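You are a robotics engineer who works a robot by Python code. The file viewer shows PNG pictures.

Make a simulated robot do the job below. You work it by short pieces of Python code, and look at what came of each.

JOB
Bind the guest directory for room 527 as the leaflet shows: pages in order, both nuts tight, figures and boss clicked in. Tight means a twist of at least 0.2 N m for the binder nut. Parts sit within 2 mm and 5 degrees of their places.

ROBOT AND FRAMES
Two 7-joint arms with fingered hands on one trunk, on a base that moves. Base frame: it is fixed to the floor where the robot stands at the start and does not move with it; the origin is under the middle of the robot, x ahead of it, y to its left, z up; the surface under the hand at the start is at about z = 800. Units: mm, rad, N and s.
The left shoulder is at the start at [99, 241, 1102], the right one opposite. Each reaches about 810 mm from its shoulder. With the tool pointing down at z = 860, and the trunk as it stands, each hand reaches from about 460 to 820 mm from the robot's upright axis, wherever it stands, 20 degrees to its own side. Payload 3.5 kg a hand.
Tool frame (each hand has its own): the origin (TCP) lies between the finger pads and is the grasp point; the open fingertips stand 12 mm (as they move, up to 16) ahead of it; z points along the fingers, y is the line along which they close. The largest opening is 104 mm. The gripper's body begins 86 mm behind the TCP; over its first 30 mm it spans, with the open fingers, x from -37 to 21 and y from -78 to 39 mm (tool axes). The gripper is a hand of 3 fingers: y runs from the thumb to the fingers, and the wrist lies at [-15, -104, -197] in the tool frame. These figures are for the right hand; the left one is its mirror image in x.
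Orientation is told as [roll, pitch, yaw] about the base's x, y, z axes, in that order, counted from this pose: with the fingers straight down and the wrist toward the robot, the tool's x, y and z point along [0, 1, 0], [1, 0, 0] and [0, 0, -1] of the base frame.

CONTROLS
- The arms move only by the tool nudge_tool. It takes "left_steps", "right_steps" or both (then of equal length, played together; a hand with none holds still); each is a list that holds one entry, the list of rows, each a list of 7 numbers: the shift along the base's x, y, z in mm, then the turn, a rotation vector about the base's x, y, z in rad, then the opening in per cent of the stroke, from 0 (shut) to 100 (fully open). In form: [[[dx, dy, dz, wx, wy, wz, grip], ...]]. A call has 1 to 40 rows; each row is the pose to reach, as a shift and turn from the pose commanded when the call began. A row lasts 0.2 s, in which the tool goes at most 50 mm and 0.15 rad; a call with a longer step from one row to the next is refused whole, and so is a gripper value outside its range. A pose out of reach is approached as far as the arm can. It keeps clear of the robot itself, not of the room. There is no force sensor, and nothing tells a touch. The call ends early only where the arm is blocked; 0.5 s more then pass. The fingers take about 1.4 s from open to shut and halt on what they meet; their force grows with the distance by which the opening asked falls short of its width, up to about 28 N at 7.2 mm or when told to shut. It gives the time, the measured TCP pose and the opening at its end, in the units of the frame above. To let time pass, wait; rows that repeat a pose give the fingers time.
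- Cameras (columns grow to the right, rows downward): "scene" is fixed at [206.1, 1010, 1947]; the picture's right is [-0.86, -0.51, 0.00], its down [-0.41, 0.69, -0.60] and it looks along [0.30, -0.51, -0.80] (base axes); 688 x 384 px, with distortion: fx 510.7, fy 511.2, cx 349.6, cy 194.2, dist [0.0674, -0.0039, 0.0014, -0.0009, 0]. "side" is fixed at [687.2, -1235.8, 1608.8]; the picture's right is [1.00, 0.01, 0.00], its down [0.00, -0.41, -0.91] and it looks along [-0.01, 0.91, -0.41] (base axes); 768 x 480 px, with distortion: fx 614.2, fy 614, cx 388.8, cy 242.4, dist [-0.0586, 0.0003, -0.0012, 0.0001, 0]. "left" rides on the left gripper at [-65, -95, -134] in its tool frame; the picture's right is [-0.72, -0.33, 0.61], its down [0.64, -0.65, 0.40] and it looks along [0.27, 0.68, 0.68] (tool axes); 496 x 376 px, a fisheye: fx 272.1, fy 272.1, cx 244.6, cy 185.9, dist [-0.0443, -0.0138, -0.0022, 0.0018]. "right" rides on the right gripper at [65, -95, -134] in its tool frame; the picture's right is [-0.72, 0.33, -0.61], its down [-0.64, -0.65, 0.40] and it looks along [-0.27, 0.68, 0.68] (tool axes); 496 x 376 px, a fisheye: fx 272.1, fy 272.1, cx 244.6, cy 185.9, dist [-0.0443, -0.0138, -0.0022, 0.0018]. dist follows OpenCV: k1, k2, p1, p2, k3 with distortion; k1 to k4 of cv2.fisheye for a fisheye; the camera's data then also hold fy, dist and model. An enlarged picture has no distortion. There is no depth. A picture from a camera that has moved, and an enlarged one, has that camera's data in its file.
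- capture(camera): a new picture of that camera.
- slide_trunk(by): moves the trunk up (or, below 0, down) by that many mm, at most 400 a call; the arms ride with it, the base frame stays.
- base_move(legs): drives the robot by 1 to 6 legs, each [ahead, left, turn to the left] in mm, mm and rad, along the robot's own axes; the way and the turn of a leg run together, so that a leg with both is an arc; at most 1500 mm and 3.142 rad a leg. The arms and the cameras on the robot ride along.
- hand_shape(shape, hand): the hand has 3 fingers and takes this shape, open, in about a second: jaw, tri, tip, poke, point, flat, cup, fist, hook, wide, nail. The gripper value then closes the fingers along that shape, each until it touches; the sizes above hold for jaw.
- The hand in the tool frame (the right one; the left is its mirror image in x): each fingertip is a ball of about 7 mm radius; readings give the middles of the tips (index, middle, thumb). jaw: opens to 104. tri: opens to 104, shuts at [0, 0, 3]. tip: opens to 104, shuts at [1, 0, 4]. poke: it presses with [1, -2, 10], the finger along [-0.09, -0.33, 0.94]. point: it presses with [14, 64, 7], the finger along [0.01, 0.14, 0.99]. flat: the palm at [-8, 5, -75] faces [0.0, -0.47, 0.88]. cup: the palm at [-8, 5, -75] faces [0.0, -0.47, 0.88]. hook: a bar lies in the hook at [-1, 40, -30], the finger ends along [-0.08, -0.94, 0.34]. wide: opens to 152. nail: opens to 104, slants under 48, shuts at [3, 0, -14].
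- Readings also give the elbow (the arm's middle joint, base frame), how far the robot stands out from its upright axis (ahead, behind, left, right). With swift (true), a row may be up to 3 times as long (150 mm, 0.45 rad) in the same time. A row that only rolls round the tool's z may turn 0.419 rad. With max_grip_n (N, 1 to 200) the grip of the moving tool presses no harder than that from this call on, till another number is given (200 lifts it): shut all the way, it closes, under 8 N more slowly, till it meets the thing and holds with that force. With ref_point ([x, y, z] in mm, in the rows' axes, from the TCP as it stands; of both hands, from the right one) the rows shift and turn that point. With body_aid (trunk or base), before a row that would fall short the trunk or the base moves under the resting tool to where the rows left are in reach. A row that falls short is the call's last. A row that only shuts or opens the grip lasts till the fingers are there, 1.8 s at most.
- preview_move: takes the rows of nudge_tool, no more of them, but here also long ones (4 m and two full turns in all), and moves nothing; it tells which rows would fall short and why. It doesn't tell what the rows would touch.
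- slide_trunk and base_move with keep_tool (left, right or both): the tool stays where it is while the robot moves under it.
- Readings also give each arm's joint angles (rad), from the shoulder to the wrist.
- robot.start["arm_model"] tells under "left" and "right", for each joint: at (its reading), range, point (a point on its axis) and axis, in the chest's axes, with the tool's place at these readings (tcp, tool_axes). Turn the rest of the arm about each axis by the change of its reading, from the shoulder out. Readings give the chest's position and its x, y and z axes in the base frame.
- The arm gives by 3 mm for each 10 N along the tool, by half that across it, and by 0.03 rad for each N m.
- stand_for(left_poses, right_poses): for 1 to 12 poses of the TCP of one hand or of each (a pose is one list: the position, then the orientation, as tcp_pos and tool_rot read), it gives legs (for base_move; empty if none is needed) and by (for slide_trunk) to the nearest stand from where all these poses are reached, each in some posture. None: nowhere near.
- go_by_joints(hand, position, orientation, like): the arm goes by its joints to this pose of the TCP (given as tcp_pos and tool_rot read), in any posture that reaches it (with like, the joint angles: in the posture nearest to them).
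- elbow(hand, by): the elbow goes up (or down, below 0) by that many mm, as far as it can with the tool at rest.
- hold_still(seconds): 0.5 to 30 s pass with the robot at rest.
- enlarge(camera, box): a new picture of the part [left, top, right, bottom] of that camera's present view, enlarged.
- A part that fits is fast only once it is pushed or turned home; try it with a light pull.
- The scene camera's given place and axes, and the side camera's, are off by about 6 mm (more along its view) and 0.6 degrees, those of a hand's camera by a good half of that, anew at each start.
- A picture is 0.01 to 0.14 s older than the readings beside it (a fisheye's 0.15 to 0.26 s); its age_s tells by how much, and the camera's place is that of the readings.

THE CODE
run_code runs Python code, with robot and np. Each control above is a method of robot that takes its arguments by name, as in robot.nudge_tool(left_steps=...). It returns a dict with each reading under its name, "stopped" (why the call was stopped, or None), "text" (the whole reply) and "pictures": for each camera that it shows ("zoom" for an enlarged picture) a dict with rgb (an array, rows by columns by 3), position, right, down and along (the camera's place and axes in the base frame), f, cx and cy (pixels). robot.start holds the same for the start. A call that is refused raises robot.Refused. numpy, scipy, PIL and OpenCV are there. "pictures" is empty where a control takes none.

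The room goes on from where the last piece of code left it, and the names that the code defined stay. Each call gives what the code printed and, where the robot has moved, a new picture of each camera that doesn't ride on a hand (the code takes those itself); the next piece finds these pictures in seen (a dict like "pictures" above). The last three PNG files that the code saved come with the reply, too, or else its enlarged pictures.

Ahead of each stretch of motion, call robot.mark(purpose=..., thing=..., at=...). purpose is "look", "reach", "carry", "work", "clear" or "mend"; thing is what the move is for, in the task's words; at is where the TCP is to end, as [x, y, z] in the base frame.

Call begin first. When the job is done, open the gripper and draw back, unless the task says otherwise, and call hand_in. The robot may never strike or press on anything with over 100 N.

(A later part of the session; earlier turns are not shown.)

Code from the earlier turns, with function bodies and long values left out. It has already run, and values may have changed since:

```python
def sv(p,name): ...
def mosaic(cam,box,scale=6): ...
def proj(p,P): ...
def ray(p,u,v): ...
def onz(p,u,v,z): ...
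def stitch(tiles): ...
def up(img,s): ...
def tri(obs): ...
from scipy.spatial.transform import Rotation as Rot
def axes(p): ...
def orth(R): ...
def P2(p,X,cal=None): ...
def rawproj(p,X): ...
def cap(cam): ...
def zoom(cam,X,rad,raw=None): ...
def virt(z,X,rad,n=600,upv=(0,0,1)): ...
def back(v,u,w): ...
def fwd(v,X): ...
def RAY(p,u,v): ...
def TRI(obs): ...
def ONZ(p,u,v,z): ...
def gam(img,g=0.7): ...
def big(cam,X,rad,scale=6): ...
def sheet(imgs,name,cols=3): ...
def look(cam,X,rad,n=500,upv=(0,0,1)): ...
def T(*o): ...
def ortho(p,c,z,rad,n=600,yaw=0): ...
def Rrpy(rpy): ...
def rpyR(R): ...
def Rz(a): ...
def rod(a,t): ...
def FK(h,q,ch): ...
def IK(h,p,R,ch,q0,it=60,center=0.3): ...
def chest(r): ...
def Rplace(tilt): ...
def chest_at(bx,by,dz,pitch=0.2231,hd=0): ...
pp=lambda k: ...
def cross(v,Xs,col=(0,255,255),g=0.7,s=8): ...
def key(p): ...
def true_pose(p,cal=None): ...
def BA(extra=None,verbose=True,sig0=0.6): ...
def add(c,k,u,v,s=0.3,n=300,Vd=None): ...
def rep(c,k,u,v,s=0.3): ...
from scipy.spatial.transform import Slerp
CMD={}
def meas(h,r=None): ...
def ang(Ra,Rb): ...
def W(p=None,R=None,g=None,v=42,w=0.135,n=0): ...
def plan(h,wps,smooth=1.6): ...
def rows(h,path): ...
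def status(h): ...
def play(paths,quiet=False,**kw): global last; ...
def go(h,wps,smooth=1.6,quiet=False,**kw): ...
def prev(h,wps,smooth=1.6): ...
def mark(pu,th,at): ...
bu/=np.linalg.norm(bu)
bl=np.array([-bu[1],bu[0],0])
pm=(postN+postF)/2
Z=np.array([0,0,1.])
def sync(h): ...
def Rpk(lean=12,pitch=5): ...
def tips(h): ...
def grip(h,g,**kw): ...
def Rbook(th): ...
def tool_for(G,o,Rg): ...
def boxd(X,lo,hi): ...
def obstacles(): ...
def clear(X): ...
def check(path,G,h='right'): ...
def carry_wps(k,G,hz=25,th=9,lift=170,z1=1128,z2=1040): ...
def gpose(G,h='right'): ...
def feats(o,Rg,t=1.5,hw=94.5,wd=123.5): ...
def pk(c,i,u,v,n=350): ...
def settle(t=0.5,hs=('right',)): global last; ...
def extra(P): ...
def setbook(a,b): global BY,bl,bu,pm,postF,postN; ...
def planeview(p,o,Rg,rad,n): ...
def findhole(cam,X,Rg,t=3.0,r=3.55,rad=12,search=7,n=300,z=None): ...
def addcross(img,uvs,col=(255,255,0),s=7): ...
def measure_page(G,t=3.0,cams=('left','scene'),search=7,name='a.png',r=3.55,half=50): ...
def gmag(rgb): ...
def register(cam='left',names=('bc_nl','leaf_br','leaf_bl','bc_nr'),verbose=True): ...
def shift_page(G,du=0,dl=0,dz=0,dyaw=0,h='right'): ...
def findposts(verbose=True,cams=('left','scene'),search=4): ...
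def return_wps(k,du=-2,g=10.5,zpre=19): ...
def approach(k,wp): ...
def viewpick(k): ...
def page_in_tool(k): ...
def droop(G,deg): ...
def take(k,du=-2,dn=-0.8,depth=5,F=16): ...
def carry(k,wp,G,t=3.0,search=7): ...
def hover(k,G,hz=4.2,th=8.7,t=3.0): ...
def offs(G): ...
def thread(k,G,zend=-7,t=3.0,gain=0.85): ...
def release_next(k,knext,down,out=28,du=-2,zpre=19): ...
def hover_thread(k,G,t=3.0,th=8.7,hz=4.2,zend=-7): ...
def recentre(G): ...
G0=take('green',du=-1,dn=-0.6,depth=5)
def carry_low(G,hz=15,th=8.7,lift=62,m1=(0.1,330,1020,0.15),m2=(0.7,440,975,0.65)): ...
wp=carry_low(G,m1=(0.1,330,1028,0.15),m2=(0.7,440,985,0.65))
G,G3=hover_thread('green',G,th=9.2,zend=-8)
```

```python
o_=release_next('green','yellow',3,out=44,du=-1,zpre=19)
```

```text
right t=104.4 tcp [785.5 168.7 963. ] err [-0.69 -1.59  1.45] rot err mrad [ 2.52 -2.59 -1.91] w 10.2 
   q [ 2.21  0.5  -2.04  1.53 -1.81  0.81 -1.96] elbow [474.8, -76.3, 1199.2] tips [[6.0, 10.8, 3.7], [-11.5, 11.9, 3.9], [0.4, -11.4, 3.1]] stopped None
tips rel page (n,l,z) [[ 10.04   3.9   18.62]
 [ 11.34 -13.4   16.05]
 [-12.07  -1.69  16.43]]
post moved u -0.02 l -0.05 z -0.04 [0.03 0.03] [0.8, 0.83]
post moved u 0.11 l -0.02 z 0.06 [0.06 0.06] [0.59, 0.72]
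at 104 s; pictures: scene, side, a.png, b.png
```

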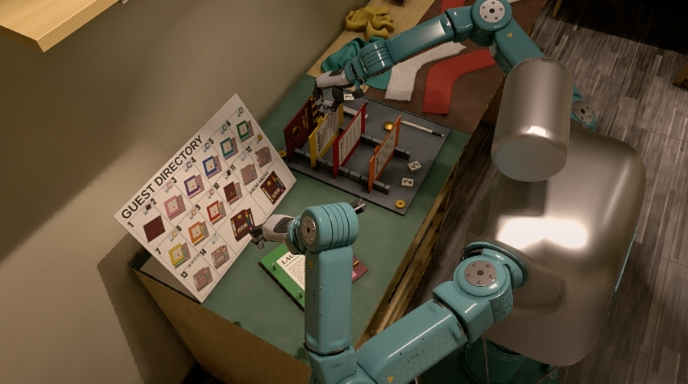

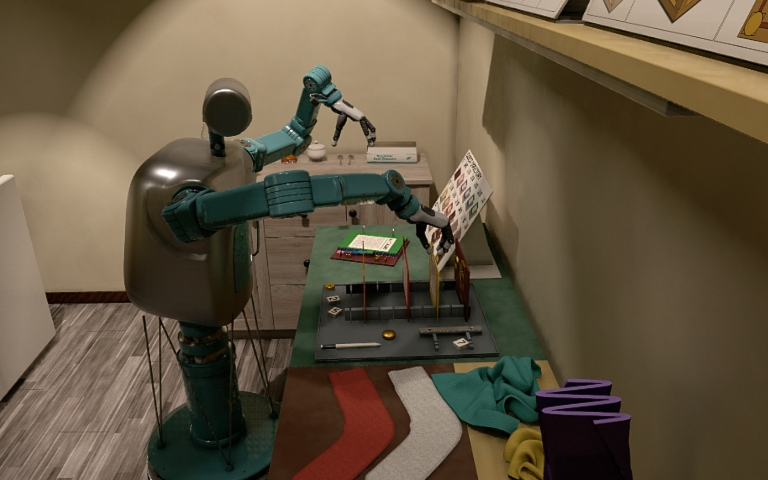

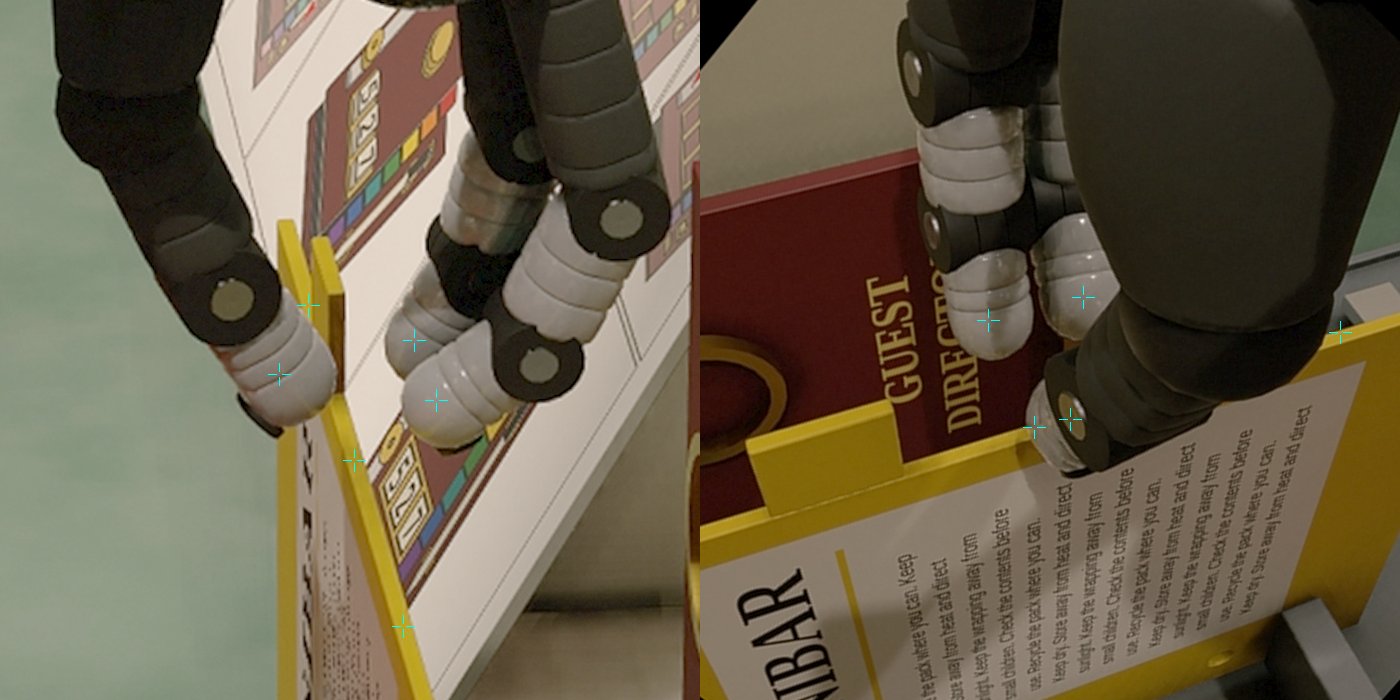

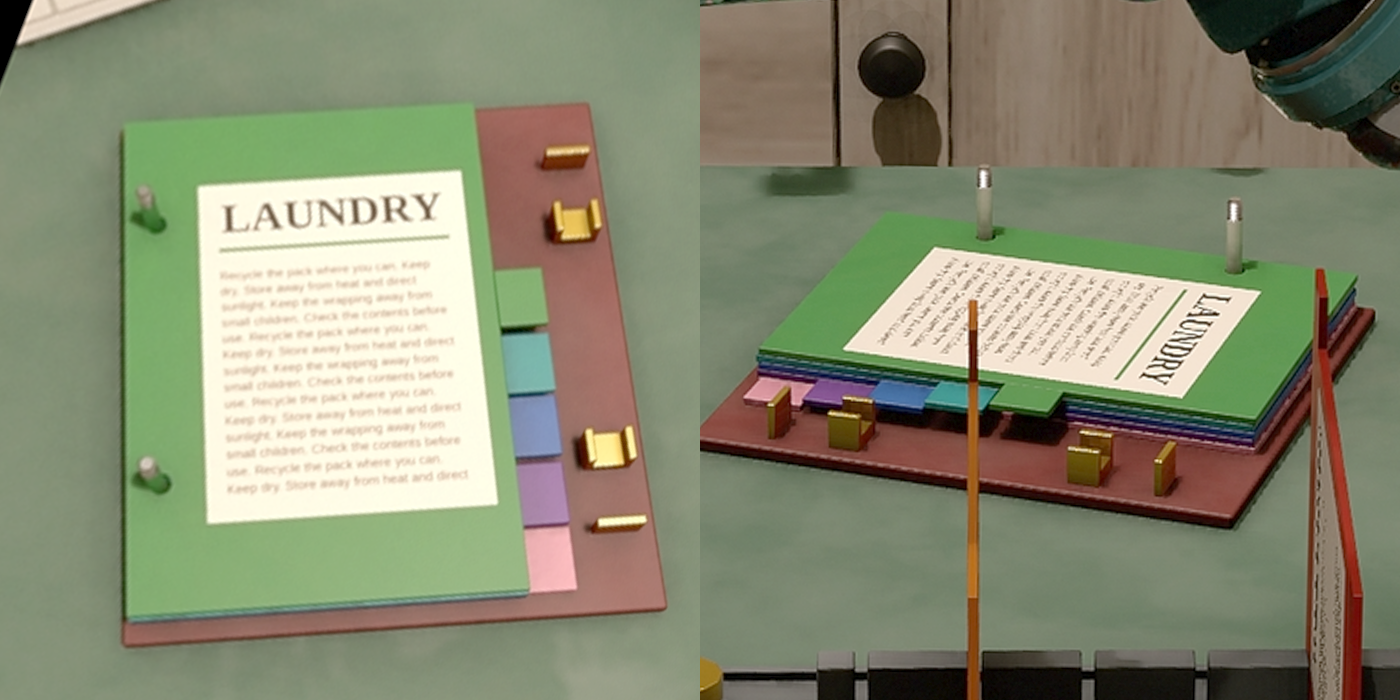

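```python
def B3(u,l,z): return np.r_[(pm+u*bu+l*bl)[:2],z]
cs=[B3(95,12,819),B3(-95,12,819),B3(95,-124,819),B3(-95,-124,819)]
PV={}; ims=[]
for cam,idx in (('scene',(0,1,2)),('left',(0,1,2,3)),('side',(0,1,2,3)),('right',(0,))):
    for i in idx:
        try: PV[cam,i]=look(cam,cs[i],18,350); ims.append(cross(PV[cam,i],cs[i],g=0.7))
        except Exception as e: ims.append(np.zeros((350,350,3),np.uint8))
sheet(ims,'a.png',4)
```

```text
at 104 s; pictures: a.png
```

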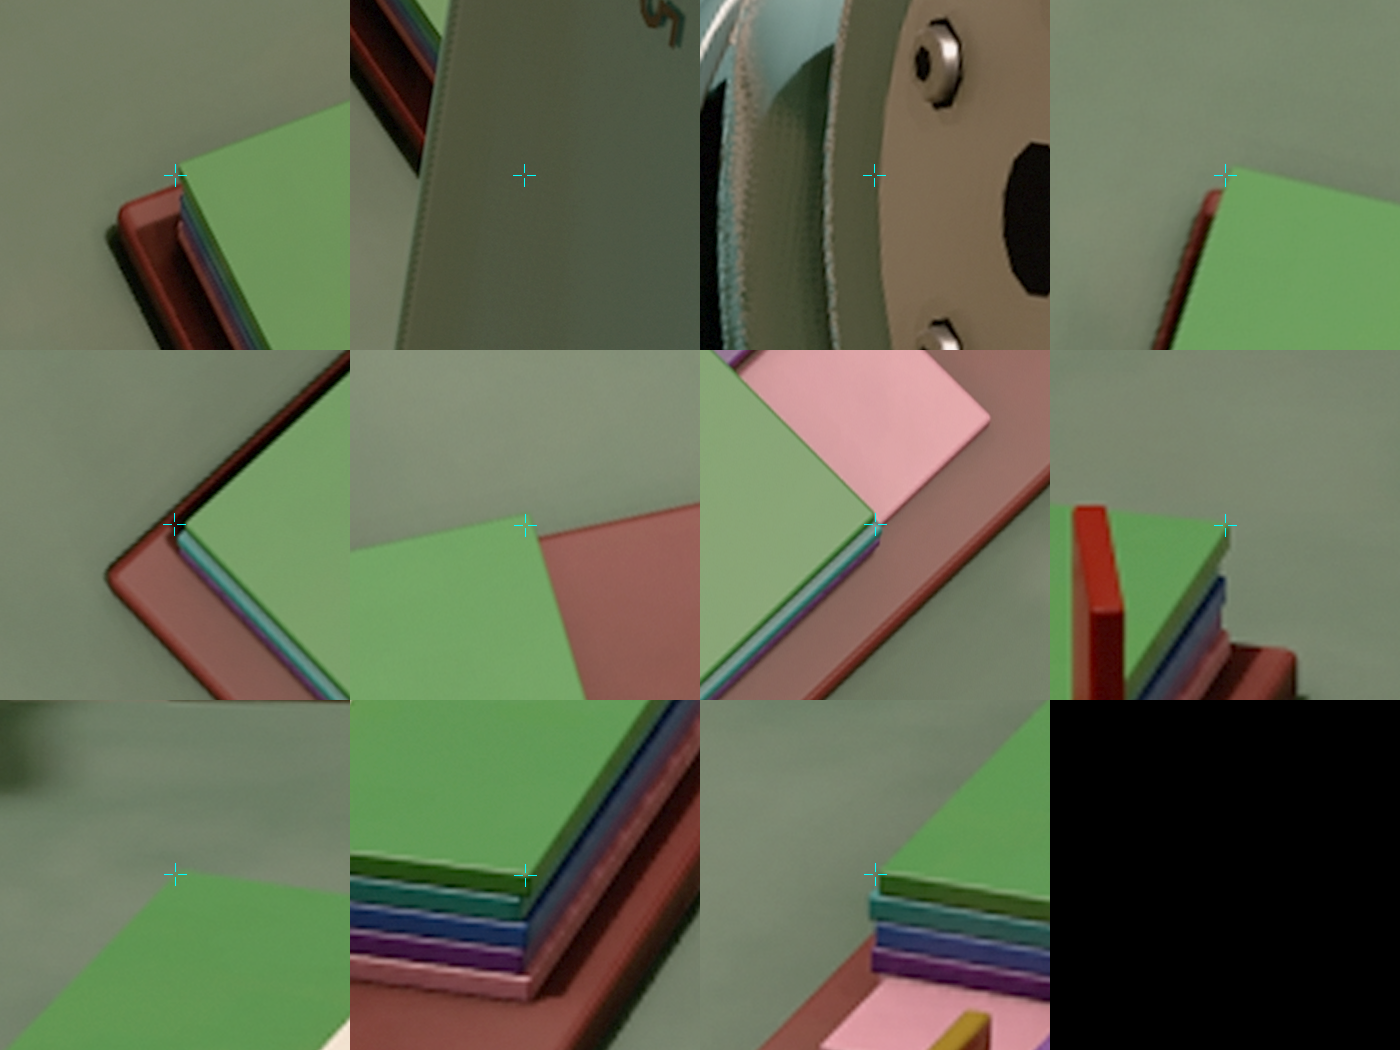

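```python
G0=take('yellow',du=-1,dn=-0.2,depth=5); G=droop(recentre(G0),5.8)
wp=carry_wps('yellow',G,hz=15,th=9.2,lift=150,z1=1115); check(plan('right',wp,2.0),G0)
```

```text
right t=107.0 tcp [787.4 171.1 936.6] err [ 1.21  0.81 -0.95] rot err mrad [-0.99  6.22  0.83] w 0.7 
   q [ 2.16  0.49 -2.06  1.53 -1.87  0.79 -1.91] elbow [480.9, -74.1, 1189.1] tips [[4.6, 6.0, 3.5], [-11.4, 5.9, 3.9], [0.1, -6.8, 1.6]] stopped None
tips rel page (n,l,z) [[  7.26   4.79  -8.28]
 [  7.38 -11.   -10.9 ]
 [ -5.6    0.06  -8.07]]
page        0    0   22   64   63   42   15   18   42   28   50   75   96  112  126  145  165  179  187  186  187  190  192  193
hand       34   42   65   98  132  140  133  135  142  148  141  128  119  116  121  131  128  113  103  106  120  115  114  106
forearm   189  205  236  270  298  314  321  328  333  330  321  310  299  287  275  263  248  226  199  173  148  126  113  109
zmin      812  828  859  901  938  955  957  961  965  964  958  953  950  949  950  952  951  944  930  916  903  890  880  877
xmax        0    0    0    0    0    0  754  740  727  719  719  719  718  717  715  712  709  707  708  714  719  724  727  729
ikerr       0    0    0    0    0    0    0    0    0    0    0    0    0    0    0    0    0    0    0    0    0    0    0    0
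marg       56   61   67   74   72   70   69   67   67   66   67   69   68   67   65   63   60   59   57   55   53   51   49   48
at 107 s; pictures: scene, side
```

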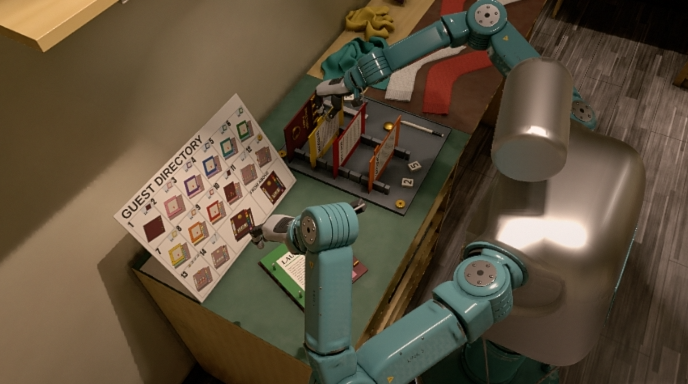

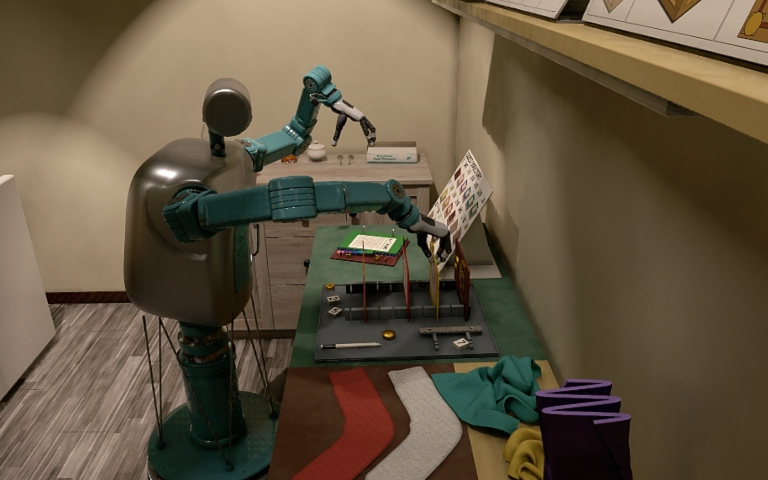

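```python
wp=carry_wps('yellow',G,hz=15,th=9.2,lift=162,z1=1124); G=carry('yellow',wp,G,search=8)
o,Rg=gpose(G); u,l,z,y=offs(G)
if abs(z-15)<7 and np.hypot(u,l)<7 and abs(y)<3: G,G3=hover_thread('yellow',G,th=9.4,zend=-7.5)
```

```text
right t=112.8 tcp [598.4 483.9 884.2] err [-1.7  -1.94  0.96] rot err mrad [-3.06 -1.91 -0.98] w 0.8 
   q [ 1.9   0.01 -1.97  1.76 -2.29  0.61  1.06] elbow [518.2, 67.4, 1124.9] tips [[4.1, 6.2, 3.8], [-10.8, 4.7, 4.0], [0.1, -6.8, 1.6]] stopped None
reg [ 0.05 -0.29  0.2 ] [ 0.03  0.   -0.05] [('bc_nl', 0.96, 0.05), ('leaf_br', 0.97, 0.01), ('leaf_bl', 0.99, 0.03), ('bc_nr', 0.99, 0.03)]
holes dist 100.19 res/score [0.06 0.06 0.84 0.82 0.01 0.01 0.83 0.84] 
 off u -2.69 l -0.71 z 22.09 | yaw 0.59 roll -2.25 tilt 6.06  grip l -115.2 u 0.2
at 113 s; pictures: scene, side, a.png
```

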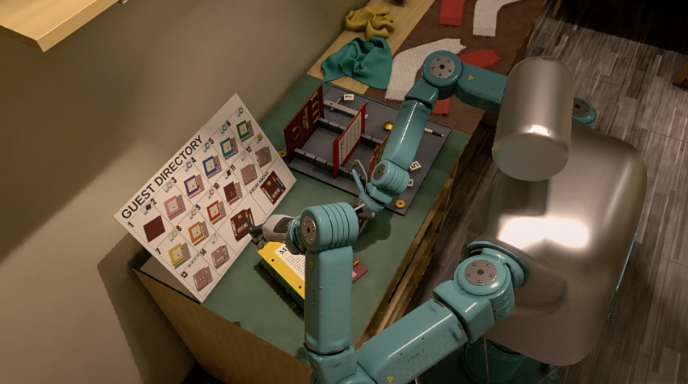

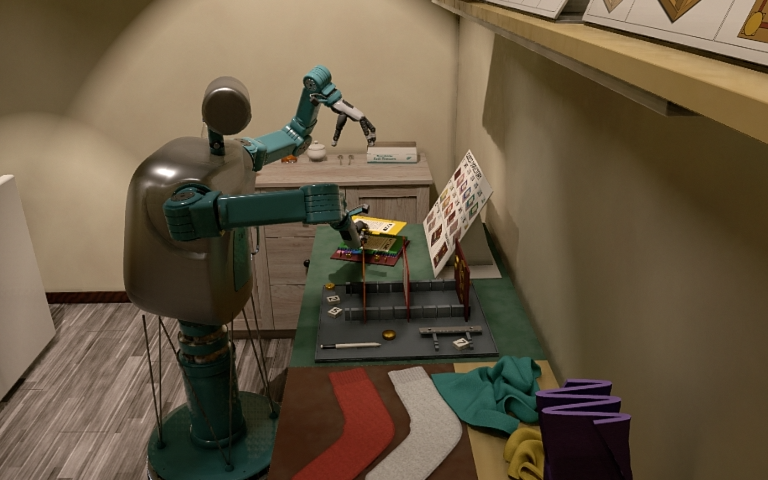

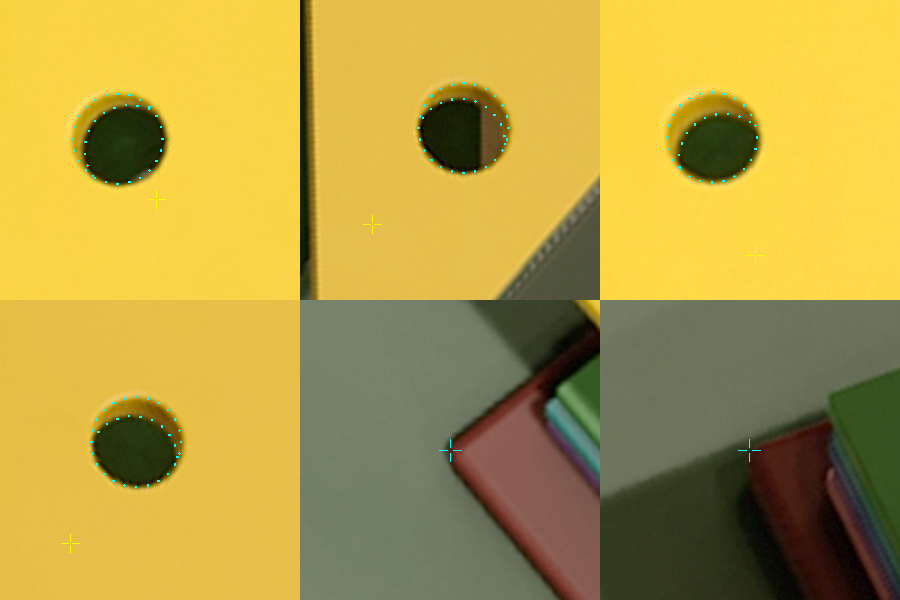

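```python
G,G3=hover_thread('yellow',G,th=9.4,zend=-7.5)
```

```text
right t=114.3 tcp [600.3 487.  874.9] err [0.51 1.78 1.74] rot err mrad [-0.55  1.08  0.78] w 0.8 
   q [ 1.9  -0.04 -1.97  1.72 -2.23  0.67  1.01] elbow [514.1, 81.5, 1122.2] tips [[5.4, 4.7, 3.4], [-10.8, 4.7, 4.0], [0.1, -6.8, 1.6]] stopped None
holes dist 100.17 res/score [0.05 0.05 0.85 0.85 0.05 0.05 0.82 0.85] 
 off u 0.15 l 1.69 z 3.53 | yaw 0.04 roll 0.09 tilt 10.59  grip l -115.5 u -0.0
right t=116.3 tcp [599.8 485.2 861.6] err [ 0.6   1.31 -0.53] rot err mrad [-2.51  1.65  1.39] w 0.0 
   q [ 1.87 -0.03 -1.98  1.71 -2.27  0.67  1.02] elbow [519.2, 83.4, 1113.8] tips [[5.5, 4.0, 2.8], [-10.8, 4.7, 4.0], [-1.7, -7.3, 2.2]] stopped None
holes dist 100.07 res/score [1.19 1.19 0.59 0.6  0.1  0.1  0.61 0.63] 
 off u 0.07 l 0.28 z -9.63 | yaw -0.30 roll -0.34 tilt 10.48  grip l -115.9 u 0.6
at 116 s; pictures: scene, side, a.png
```

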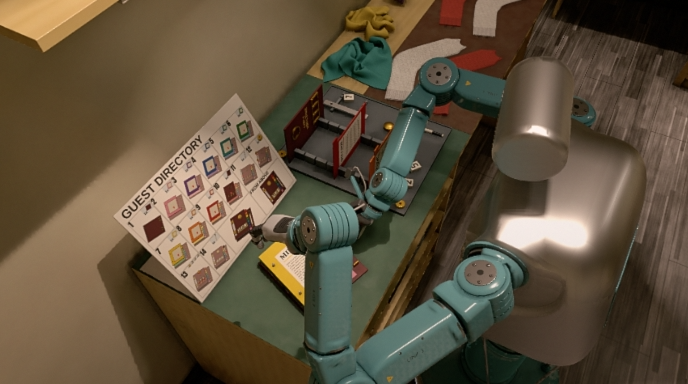

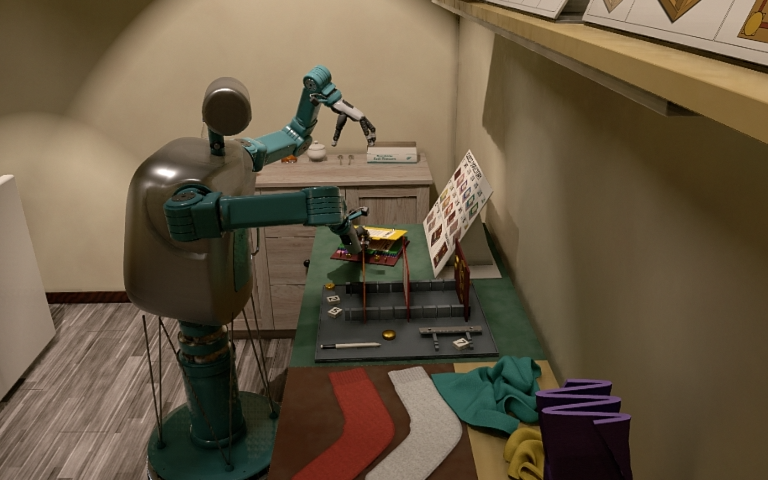

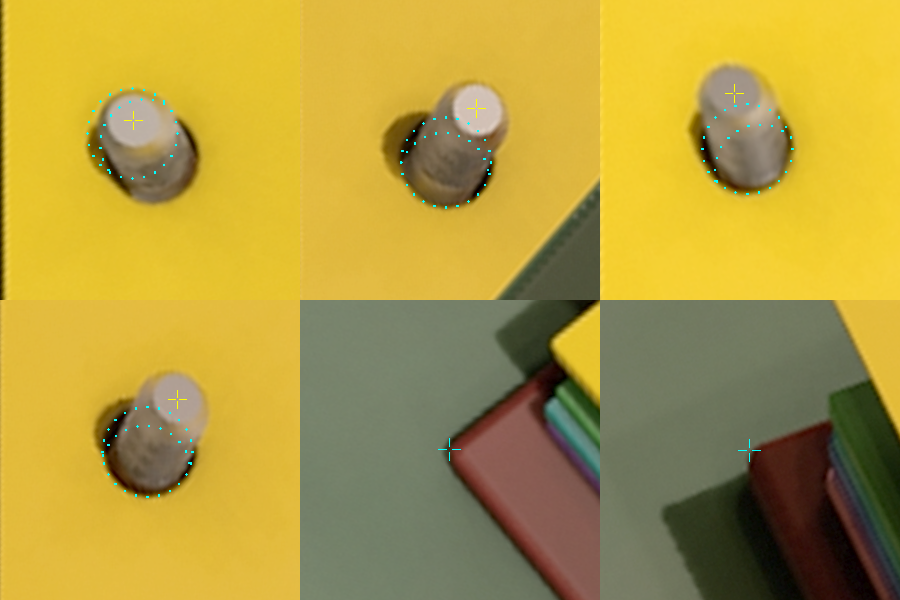

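```python
o_=release_next('yellow','orange',0,out=28,du=-1,zpre=19)
```

```text
right t=123.1 tcp [607.2 161.1 960.7] err [ 0.7   1.27 -0.85] rot err mrad [-2.51 -1.88 -3.35] w 10.4 
   q [ 2.48  0.73 -2.17  2.33 -2.08  1.01 -1.38] elbow [412.1, -137.9, 1244.3] tips [[6.2, 11.4, 3.3], [-11.0, 11.3, 3.8], [-0.1, -12.1, 1.4]] stopped None
tips rel page (n,l,z) [[ 12.17   6.78  16.75]
 [ 12.27 -10.19  13.91]
 [-11.35   0.36  15.68]]
post moved u 0.01 l -0.05 z -0.09 [0.06 0.06] [0.79, 0.82]
post moved u 0.12 l -0.00 z 0.19 [0.07 0.07] [0.63, 0.68]
at 123 s; pictures: scene, side, a.png, b.png
```

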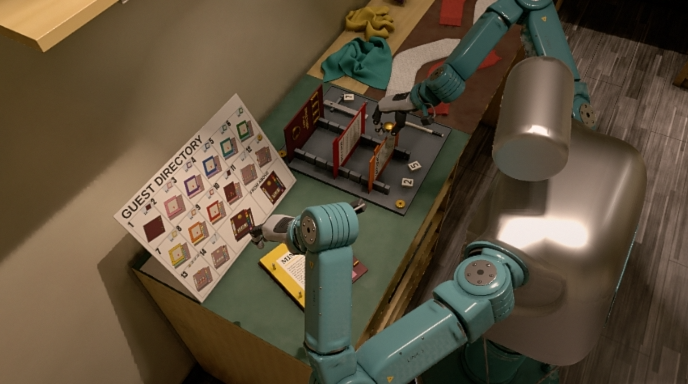

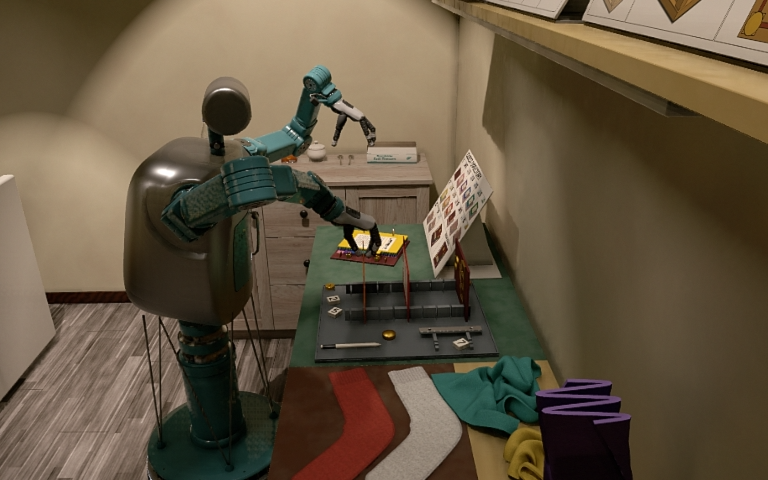

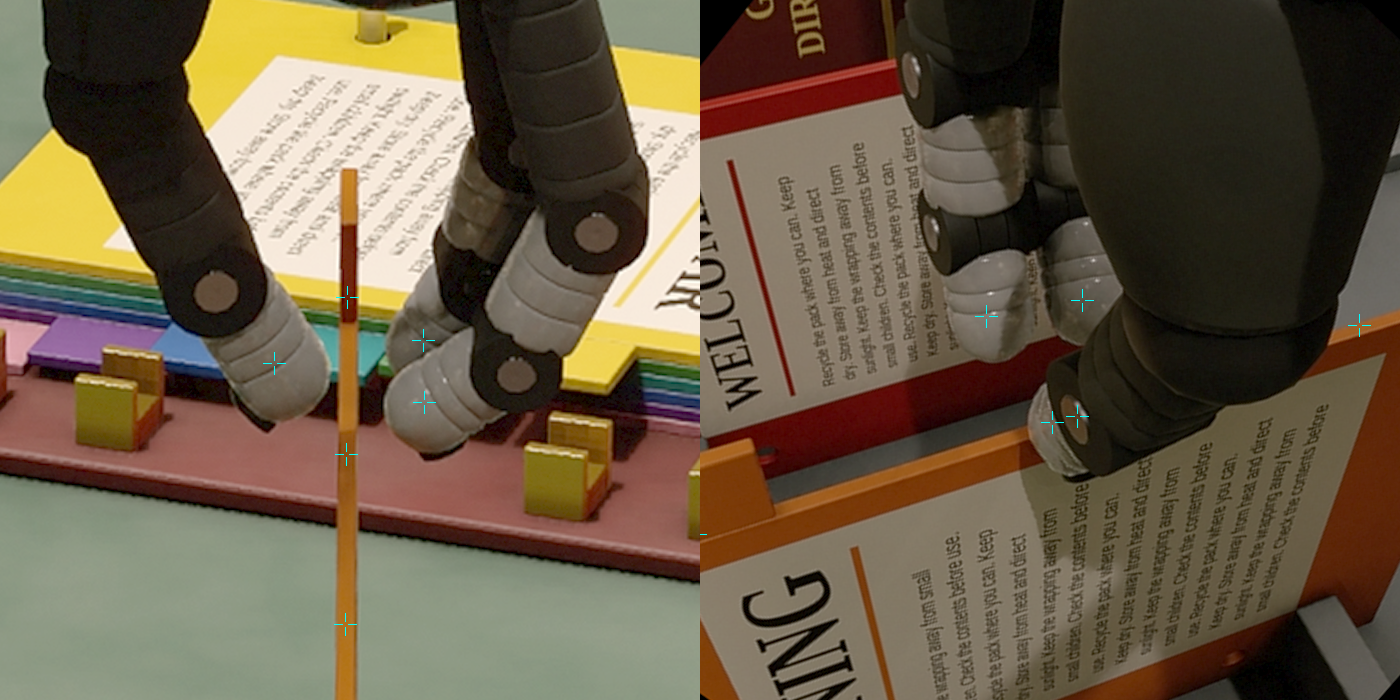

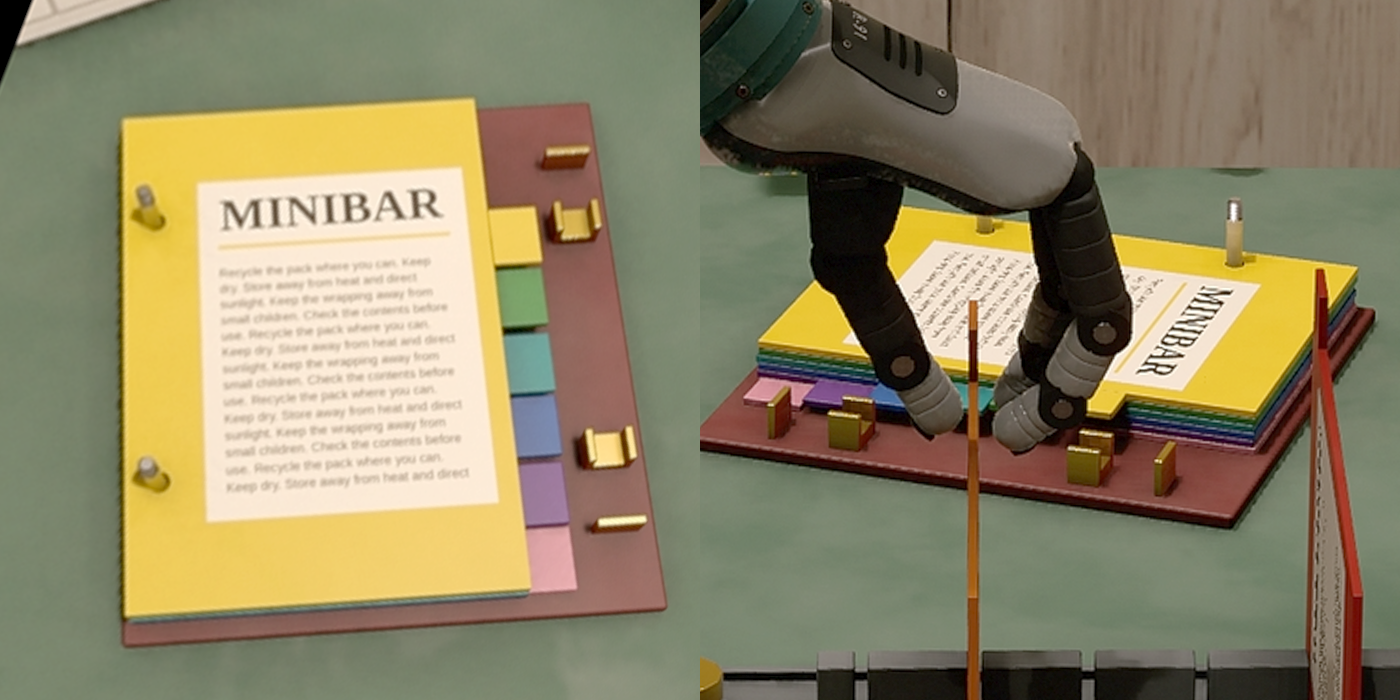

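```python
G0=take('orange',du=-1,dn=-0.3,depth=5); G=droop(recentre(G0),5.3)
wp=carry_low(G,th=9.2,m1=(0.1,330,1028,0.15),m2=(0.7,440,985,0.65)); check(plan('right',wp,2.0),G0)
G=carry('orange',wp,G,search=8)
u,l,z,y=offs(G)
if abs(z-15)<9 and np.hypot(u,l)<7 and abs(y)<3: G,G3=hover_thread('orange',G,th=9.2,zend=-7.5)
```

```text
right t=125.1 tcp [607.  159.7 937.6] err [ 0.6  -0.13  0.05] rot err mrad [-3.56 -0.95  4.56] w 0.1 
   q [ 2.41  0.73 -2.19  2.33 -2.18  1.   -1.34] elbow [420.4, -137.7, 1229.7] tips [[6.2, 4.6, 4.7], [-10.7, 6.0, 4.5], [0.0, -7.7, 2.9]] stopped None
tips rel page (n,l,z) [[  5.18   5.64  -8.35]
 [  6.84 -11.12 -10.31]
 [ -7.13  -0.8   -8.49]]
page        0    0   14   30   35   39   42   51   72   97  121  141  158  170  183  197  203  202  199  197  195  194  193  193
hand       70   78   94  107  102   99  102  105  105  105  107  112  120  121  123  127  133  141  152  150  148  139  129  125
forearm   292  302  318  330  326  323  325  323  319  312  305  298  290  282  275  266  255  243  231  221  214  207  193  188
zmin      812  827  851  867  872  876  879  879  875  871  869  869  871  874  879  884  885  883  880  879  877  876  875  875
xmax        0    0    0    0  609  615  620  627  636  645  653  661  669  676  681  686  690  693  697  705  714  721  727  728
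ikerr       0    0    0    0    0    0    0    0    0    0    0    0    0    0    0    0    0    0    0    0    0    0    0    0
marg       18   19   21   26   33   42   52   60   65   64   62   60   59   57   55   54   53   53   52   52   51   50   49   48
right t=130.8 tcp [600.6 484.5 883.5] err [ 1.63 -0.65  0.05] rot err mrad [ 2.1  -1.27  1.93] w 0.1 
   q [ 1.82  0.04 -1.88  1.75 -2.25  0.69  0.93] elbow [521.1, 59.2, 1101.7] tips [[7.7, 3.8, 3.4], [-10.9, 5.6, 4.4], [0.0, -7.7, 2.9]] stopped None
reg [-0.25 -0.35  0.14] [-0.01  0.08 -0.04] [('bc_nl', 0.96, 0.03), ('leaf_br', 0.97, 0.01), ('leaf_bl', 0.98, 0.01), ('bc_nr', 0.99, 0.03)]
holes dist 100.13 res/score [0.03 0.03 0.77 0.77 0.04 0.04 0.7  0.72] 
 off u -0.90 l 0.05 z 17.41 | yaw 1.24 roll 1.88 tilt 8.03  grip l -115.3 u 0.1
right t=132.3 tcp [597.1 484.9 872.4] err [-2.54 -0.2  -0.32] rot err mrad [-4.4   2.43 -2.68] w 0.1 
   q [ 1.8   0.02 -1.88  1.73 -2.21  0.7   0.93] elbow [519.3, 69.0, 1098.1] tips [[8.6, 4.6, 3.2], [-10.9, 5.6, 4.4], [0.3, -7.5, 3.0]] stopped None
holes dist 100.41 res/score [0.07 0.07 0.69 0.8  0.04 0.04 0.43 0.42] 
 off u 2.55 l -0.57 z 1.80 | yaw -1.27 roll -0.05 tilt 10.17  grip l -116.1 u -2.4
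not threaded yet
at 132 s; pictures: scene, side, a.png
```

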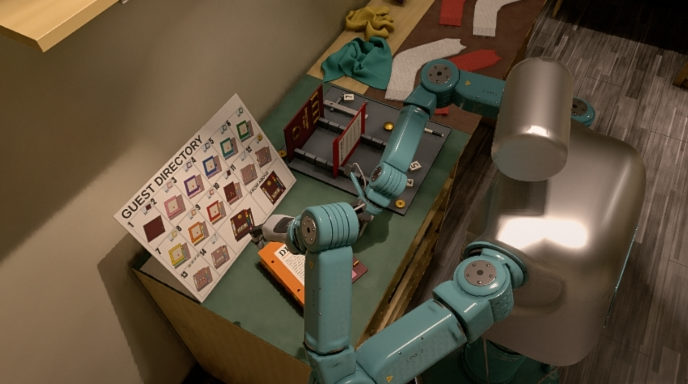

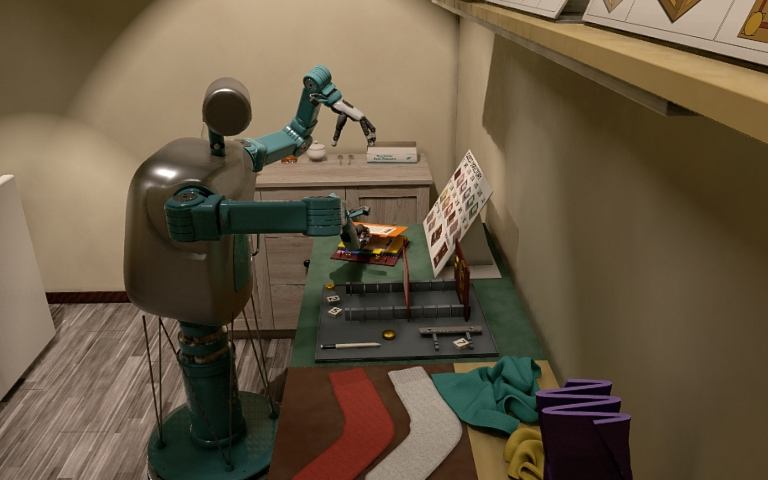

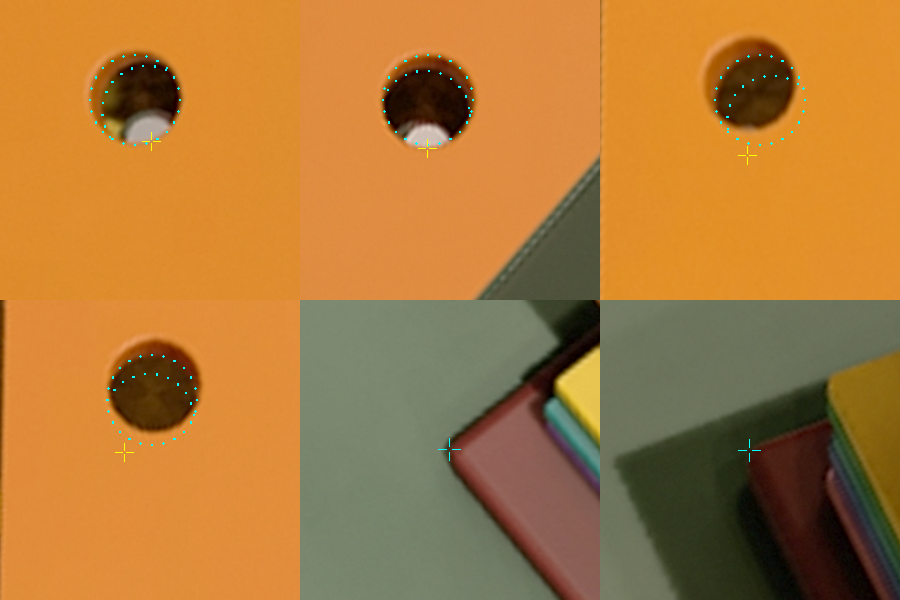

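```python
G=measure_page(G,search=6,r=3.6)
```

```text
holes dist 100.15 res/score [0.05 0.05 0.78 0.81 0.07 0.07 0.77 0.76] 
 off u 2.67 l -0.34 z 2.99 | yaw -1.02 roll 1.47 tilt 9.61  grip l -116.1 u -2.5
at 132 s; pictures: a.png
```

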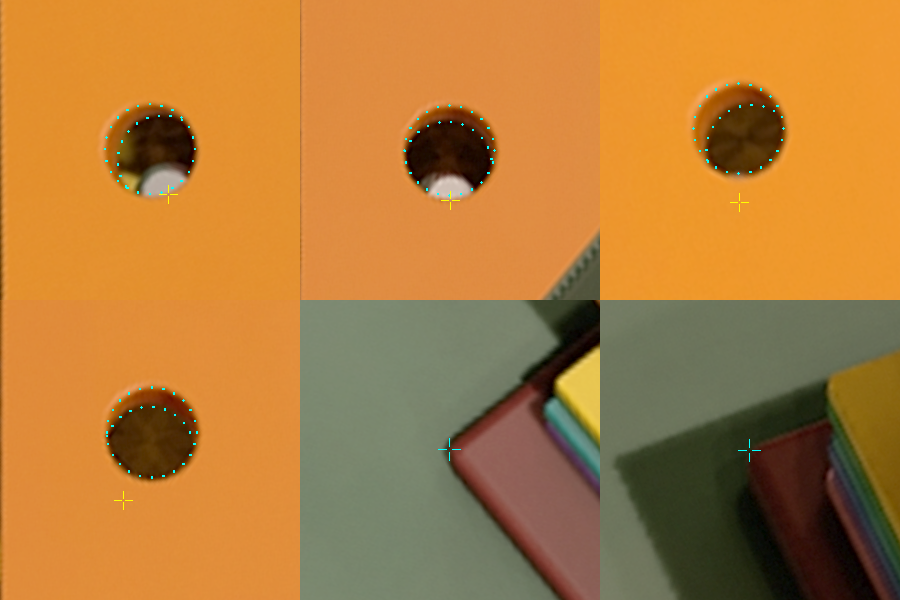

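```python
u,l,z,y=offs(G); p1,R1=shift_page(G,-u*0.95,-l,0,-y*0.9); p2=p1+(-7-z)*Z
mark('carry','orange page',p2)
go('right',[W(p1,R1,n=2.2),W(p2,R1,v=3.3)],1.0,quiet=True); settle(); register(verbose=False); G3=measure_page(G,search=6,r=3.6)
```

```text
right t=134.5 tcp [599.2 486.3 863.6] err [0.1  0.77 0.87] rot err mrad [-4.82  1.56 -9.65] w 0.1 
   q [ 1.8   0.01 -1.9   1.72 -2.23  0.68  0.94] elbow [521.3, 66.6, 1092.9] tips [[6.1, 3.9, 4.5], [-10.9, 5.6, 4.4], [0.3, -7.5, 3.0]] stopped None
holes dist 99.80 res/score [0.39 0.39 0.63 0.6  0.   0.   0.6  0.6 ] 
 off u -0.11 l 0.14 z -8.62 | yaw -0.45 roll -0.31 tilt 11.08  grip l -115.1 u 0.2
at 135 s; pictures: scene, side, a.png
```

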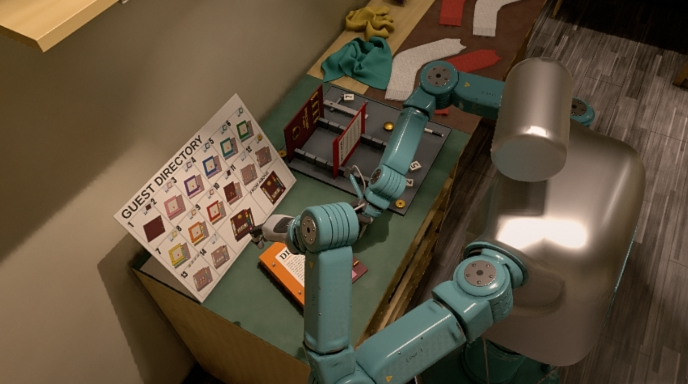

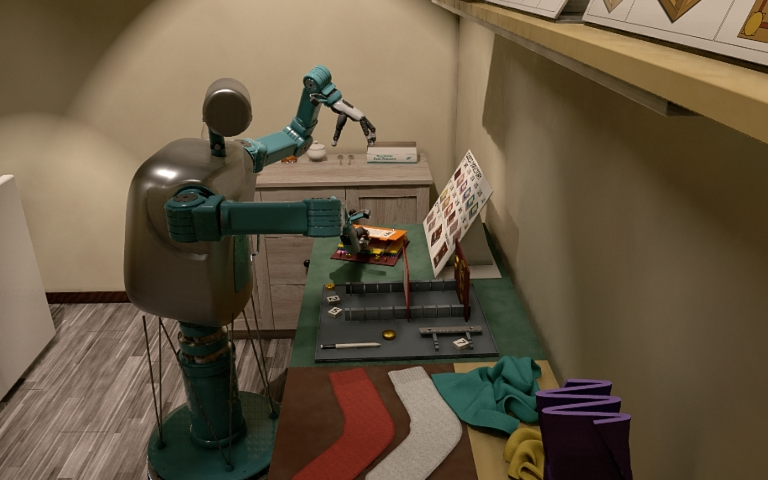

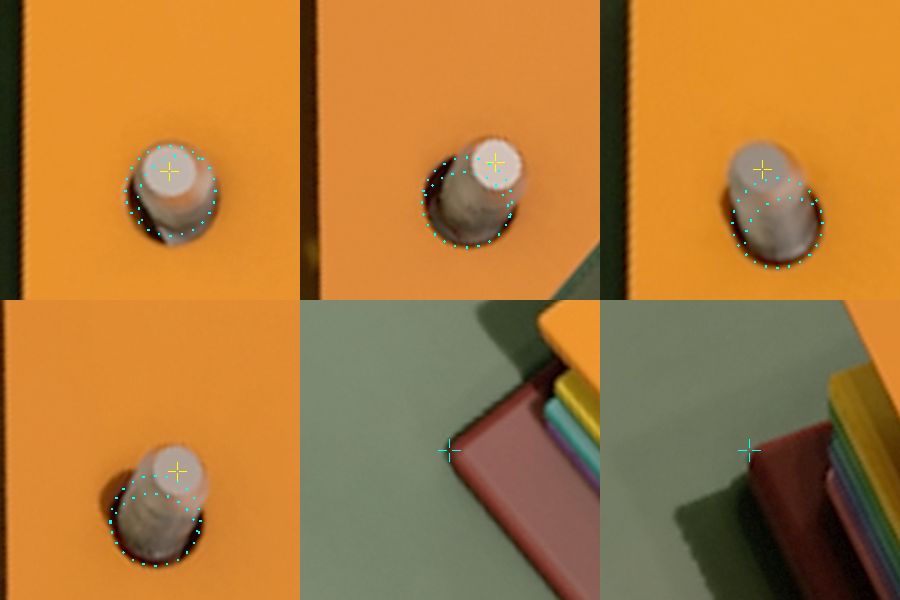

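```python
o_=release_next('orange','red',2,out=28,du=-1,zpre=19)
```

```text
right t=142.3 tcp [712.8 167.9 961.6] err [-1.52  1.8   0.05] rot err mrad [ 4.45 -1.48  1.27] w 6.9 
   q [ 2.34  0.61 -2.13  1.89 -1.95  0.85 -1.67] elbow [446.8, -107.6, 1225.5] tips [[6.9, 11.9, 3.8], [-10.9, 10.8, 3.0], [0.8, -13.0, 2.7]] stopped None
tips rel page (n,l,z) [[ 10.48   8.26  17.35]
 [  9.56  -9.47  15.49]
 [-14.33   2.05  15.35]]
post moved u -0.02 l -0.05 z -0.06 [0.04 0.04] [0.77, 0.83]
post moved u 0.14 l -0.02 z 0.11 [0.08 0.08] [0.62, 0.69]
at 142 s; pictures: scene, side, a.png, b.png
```

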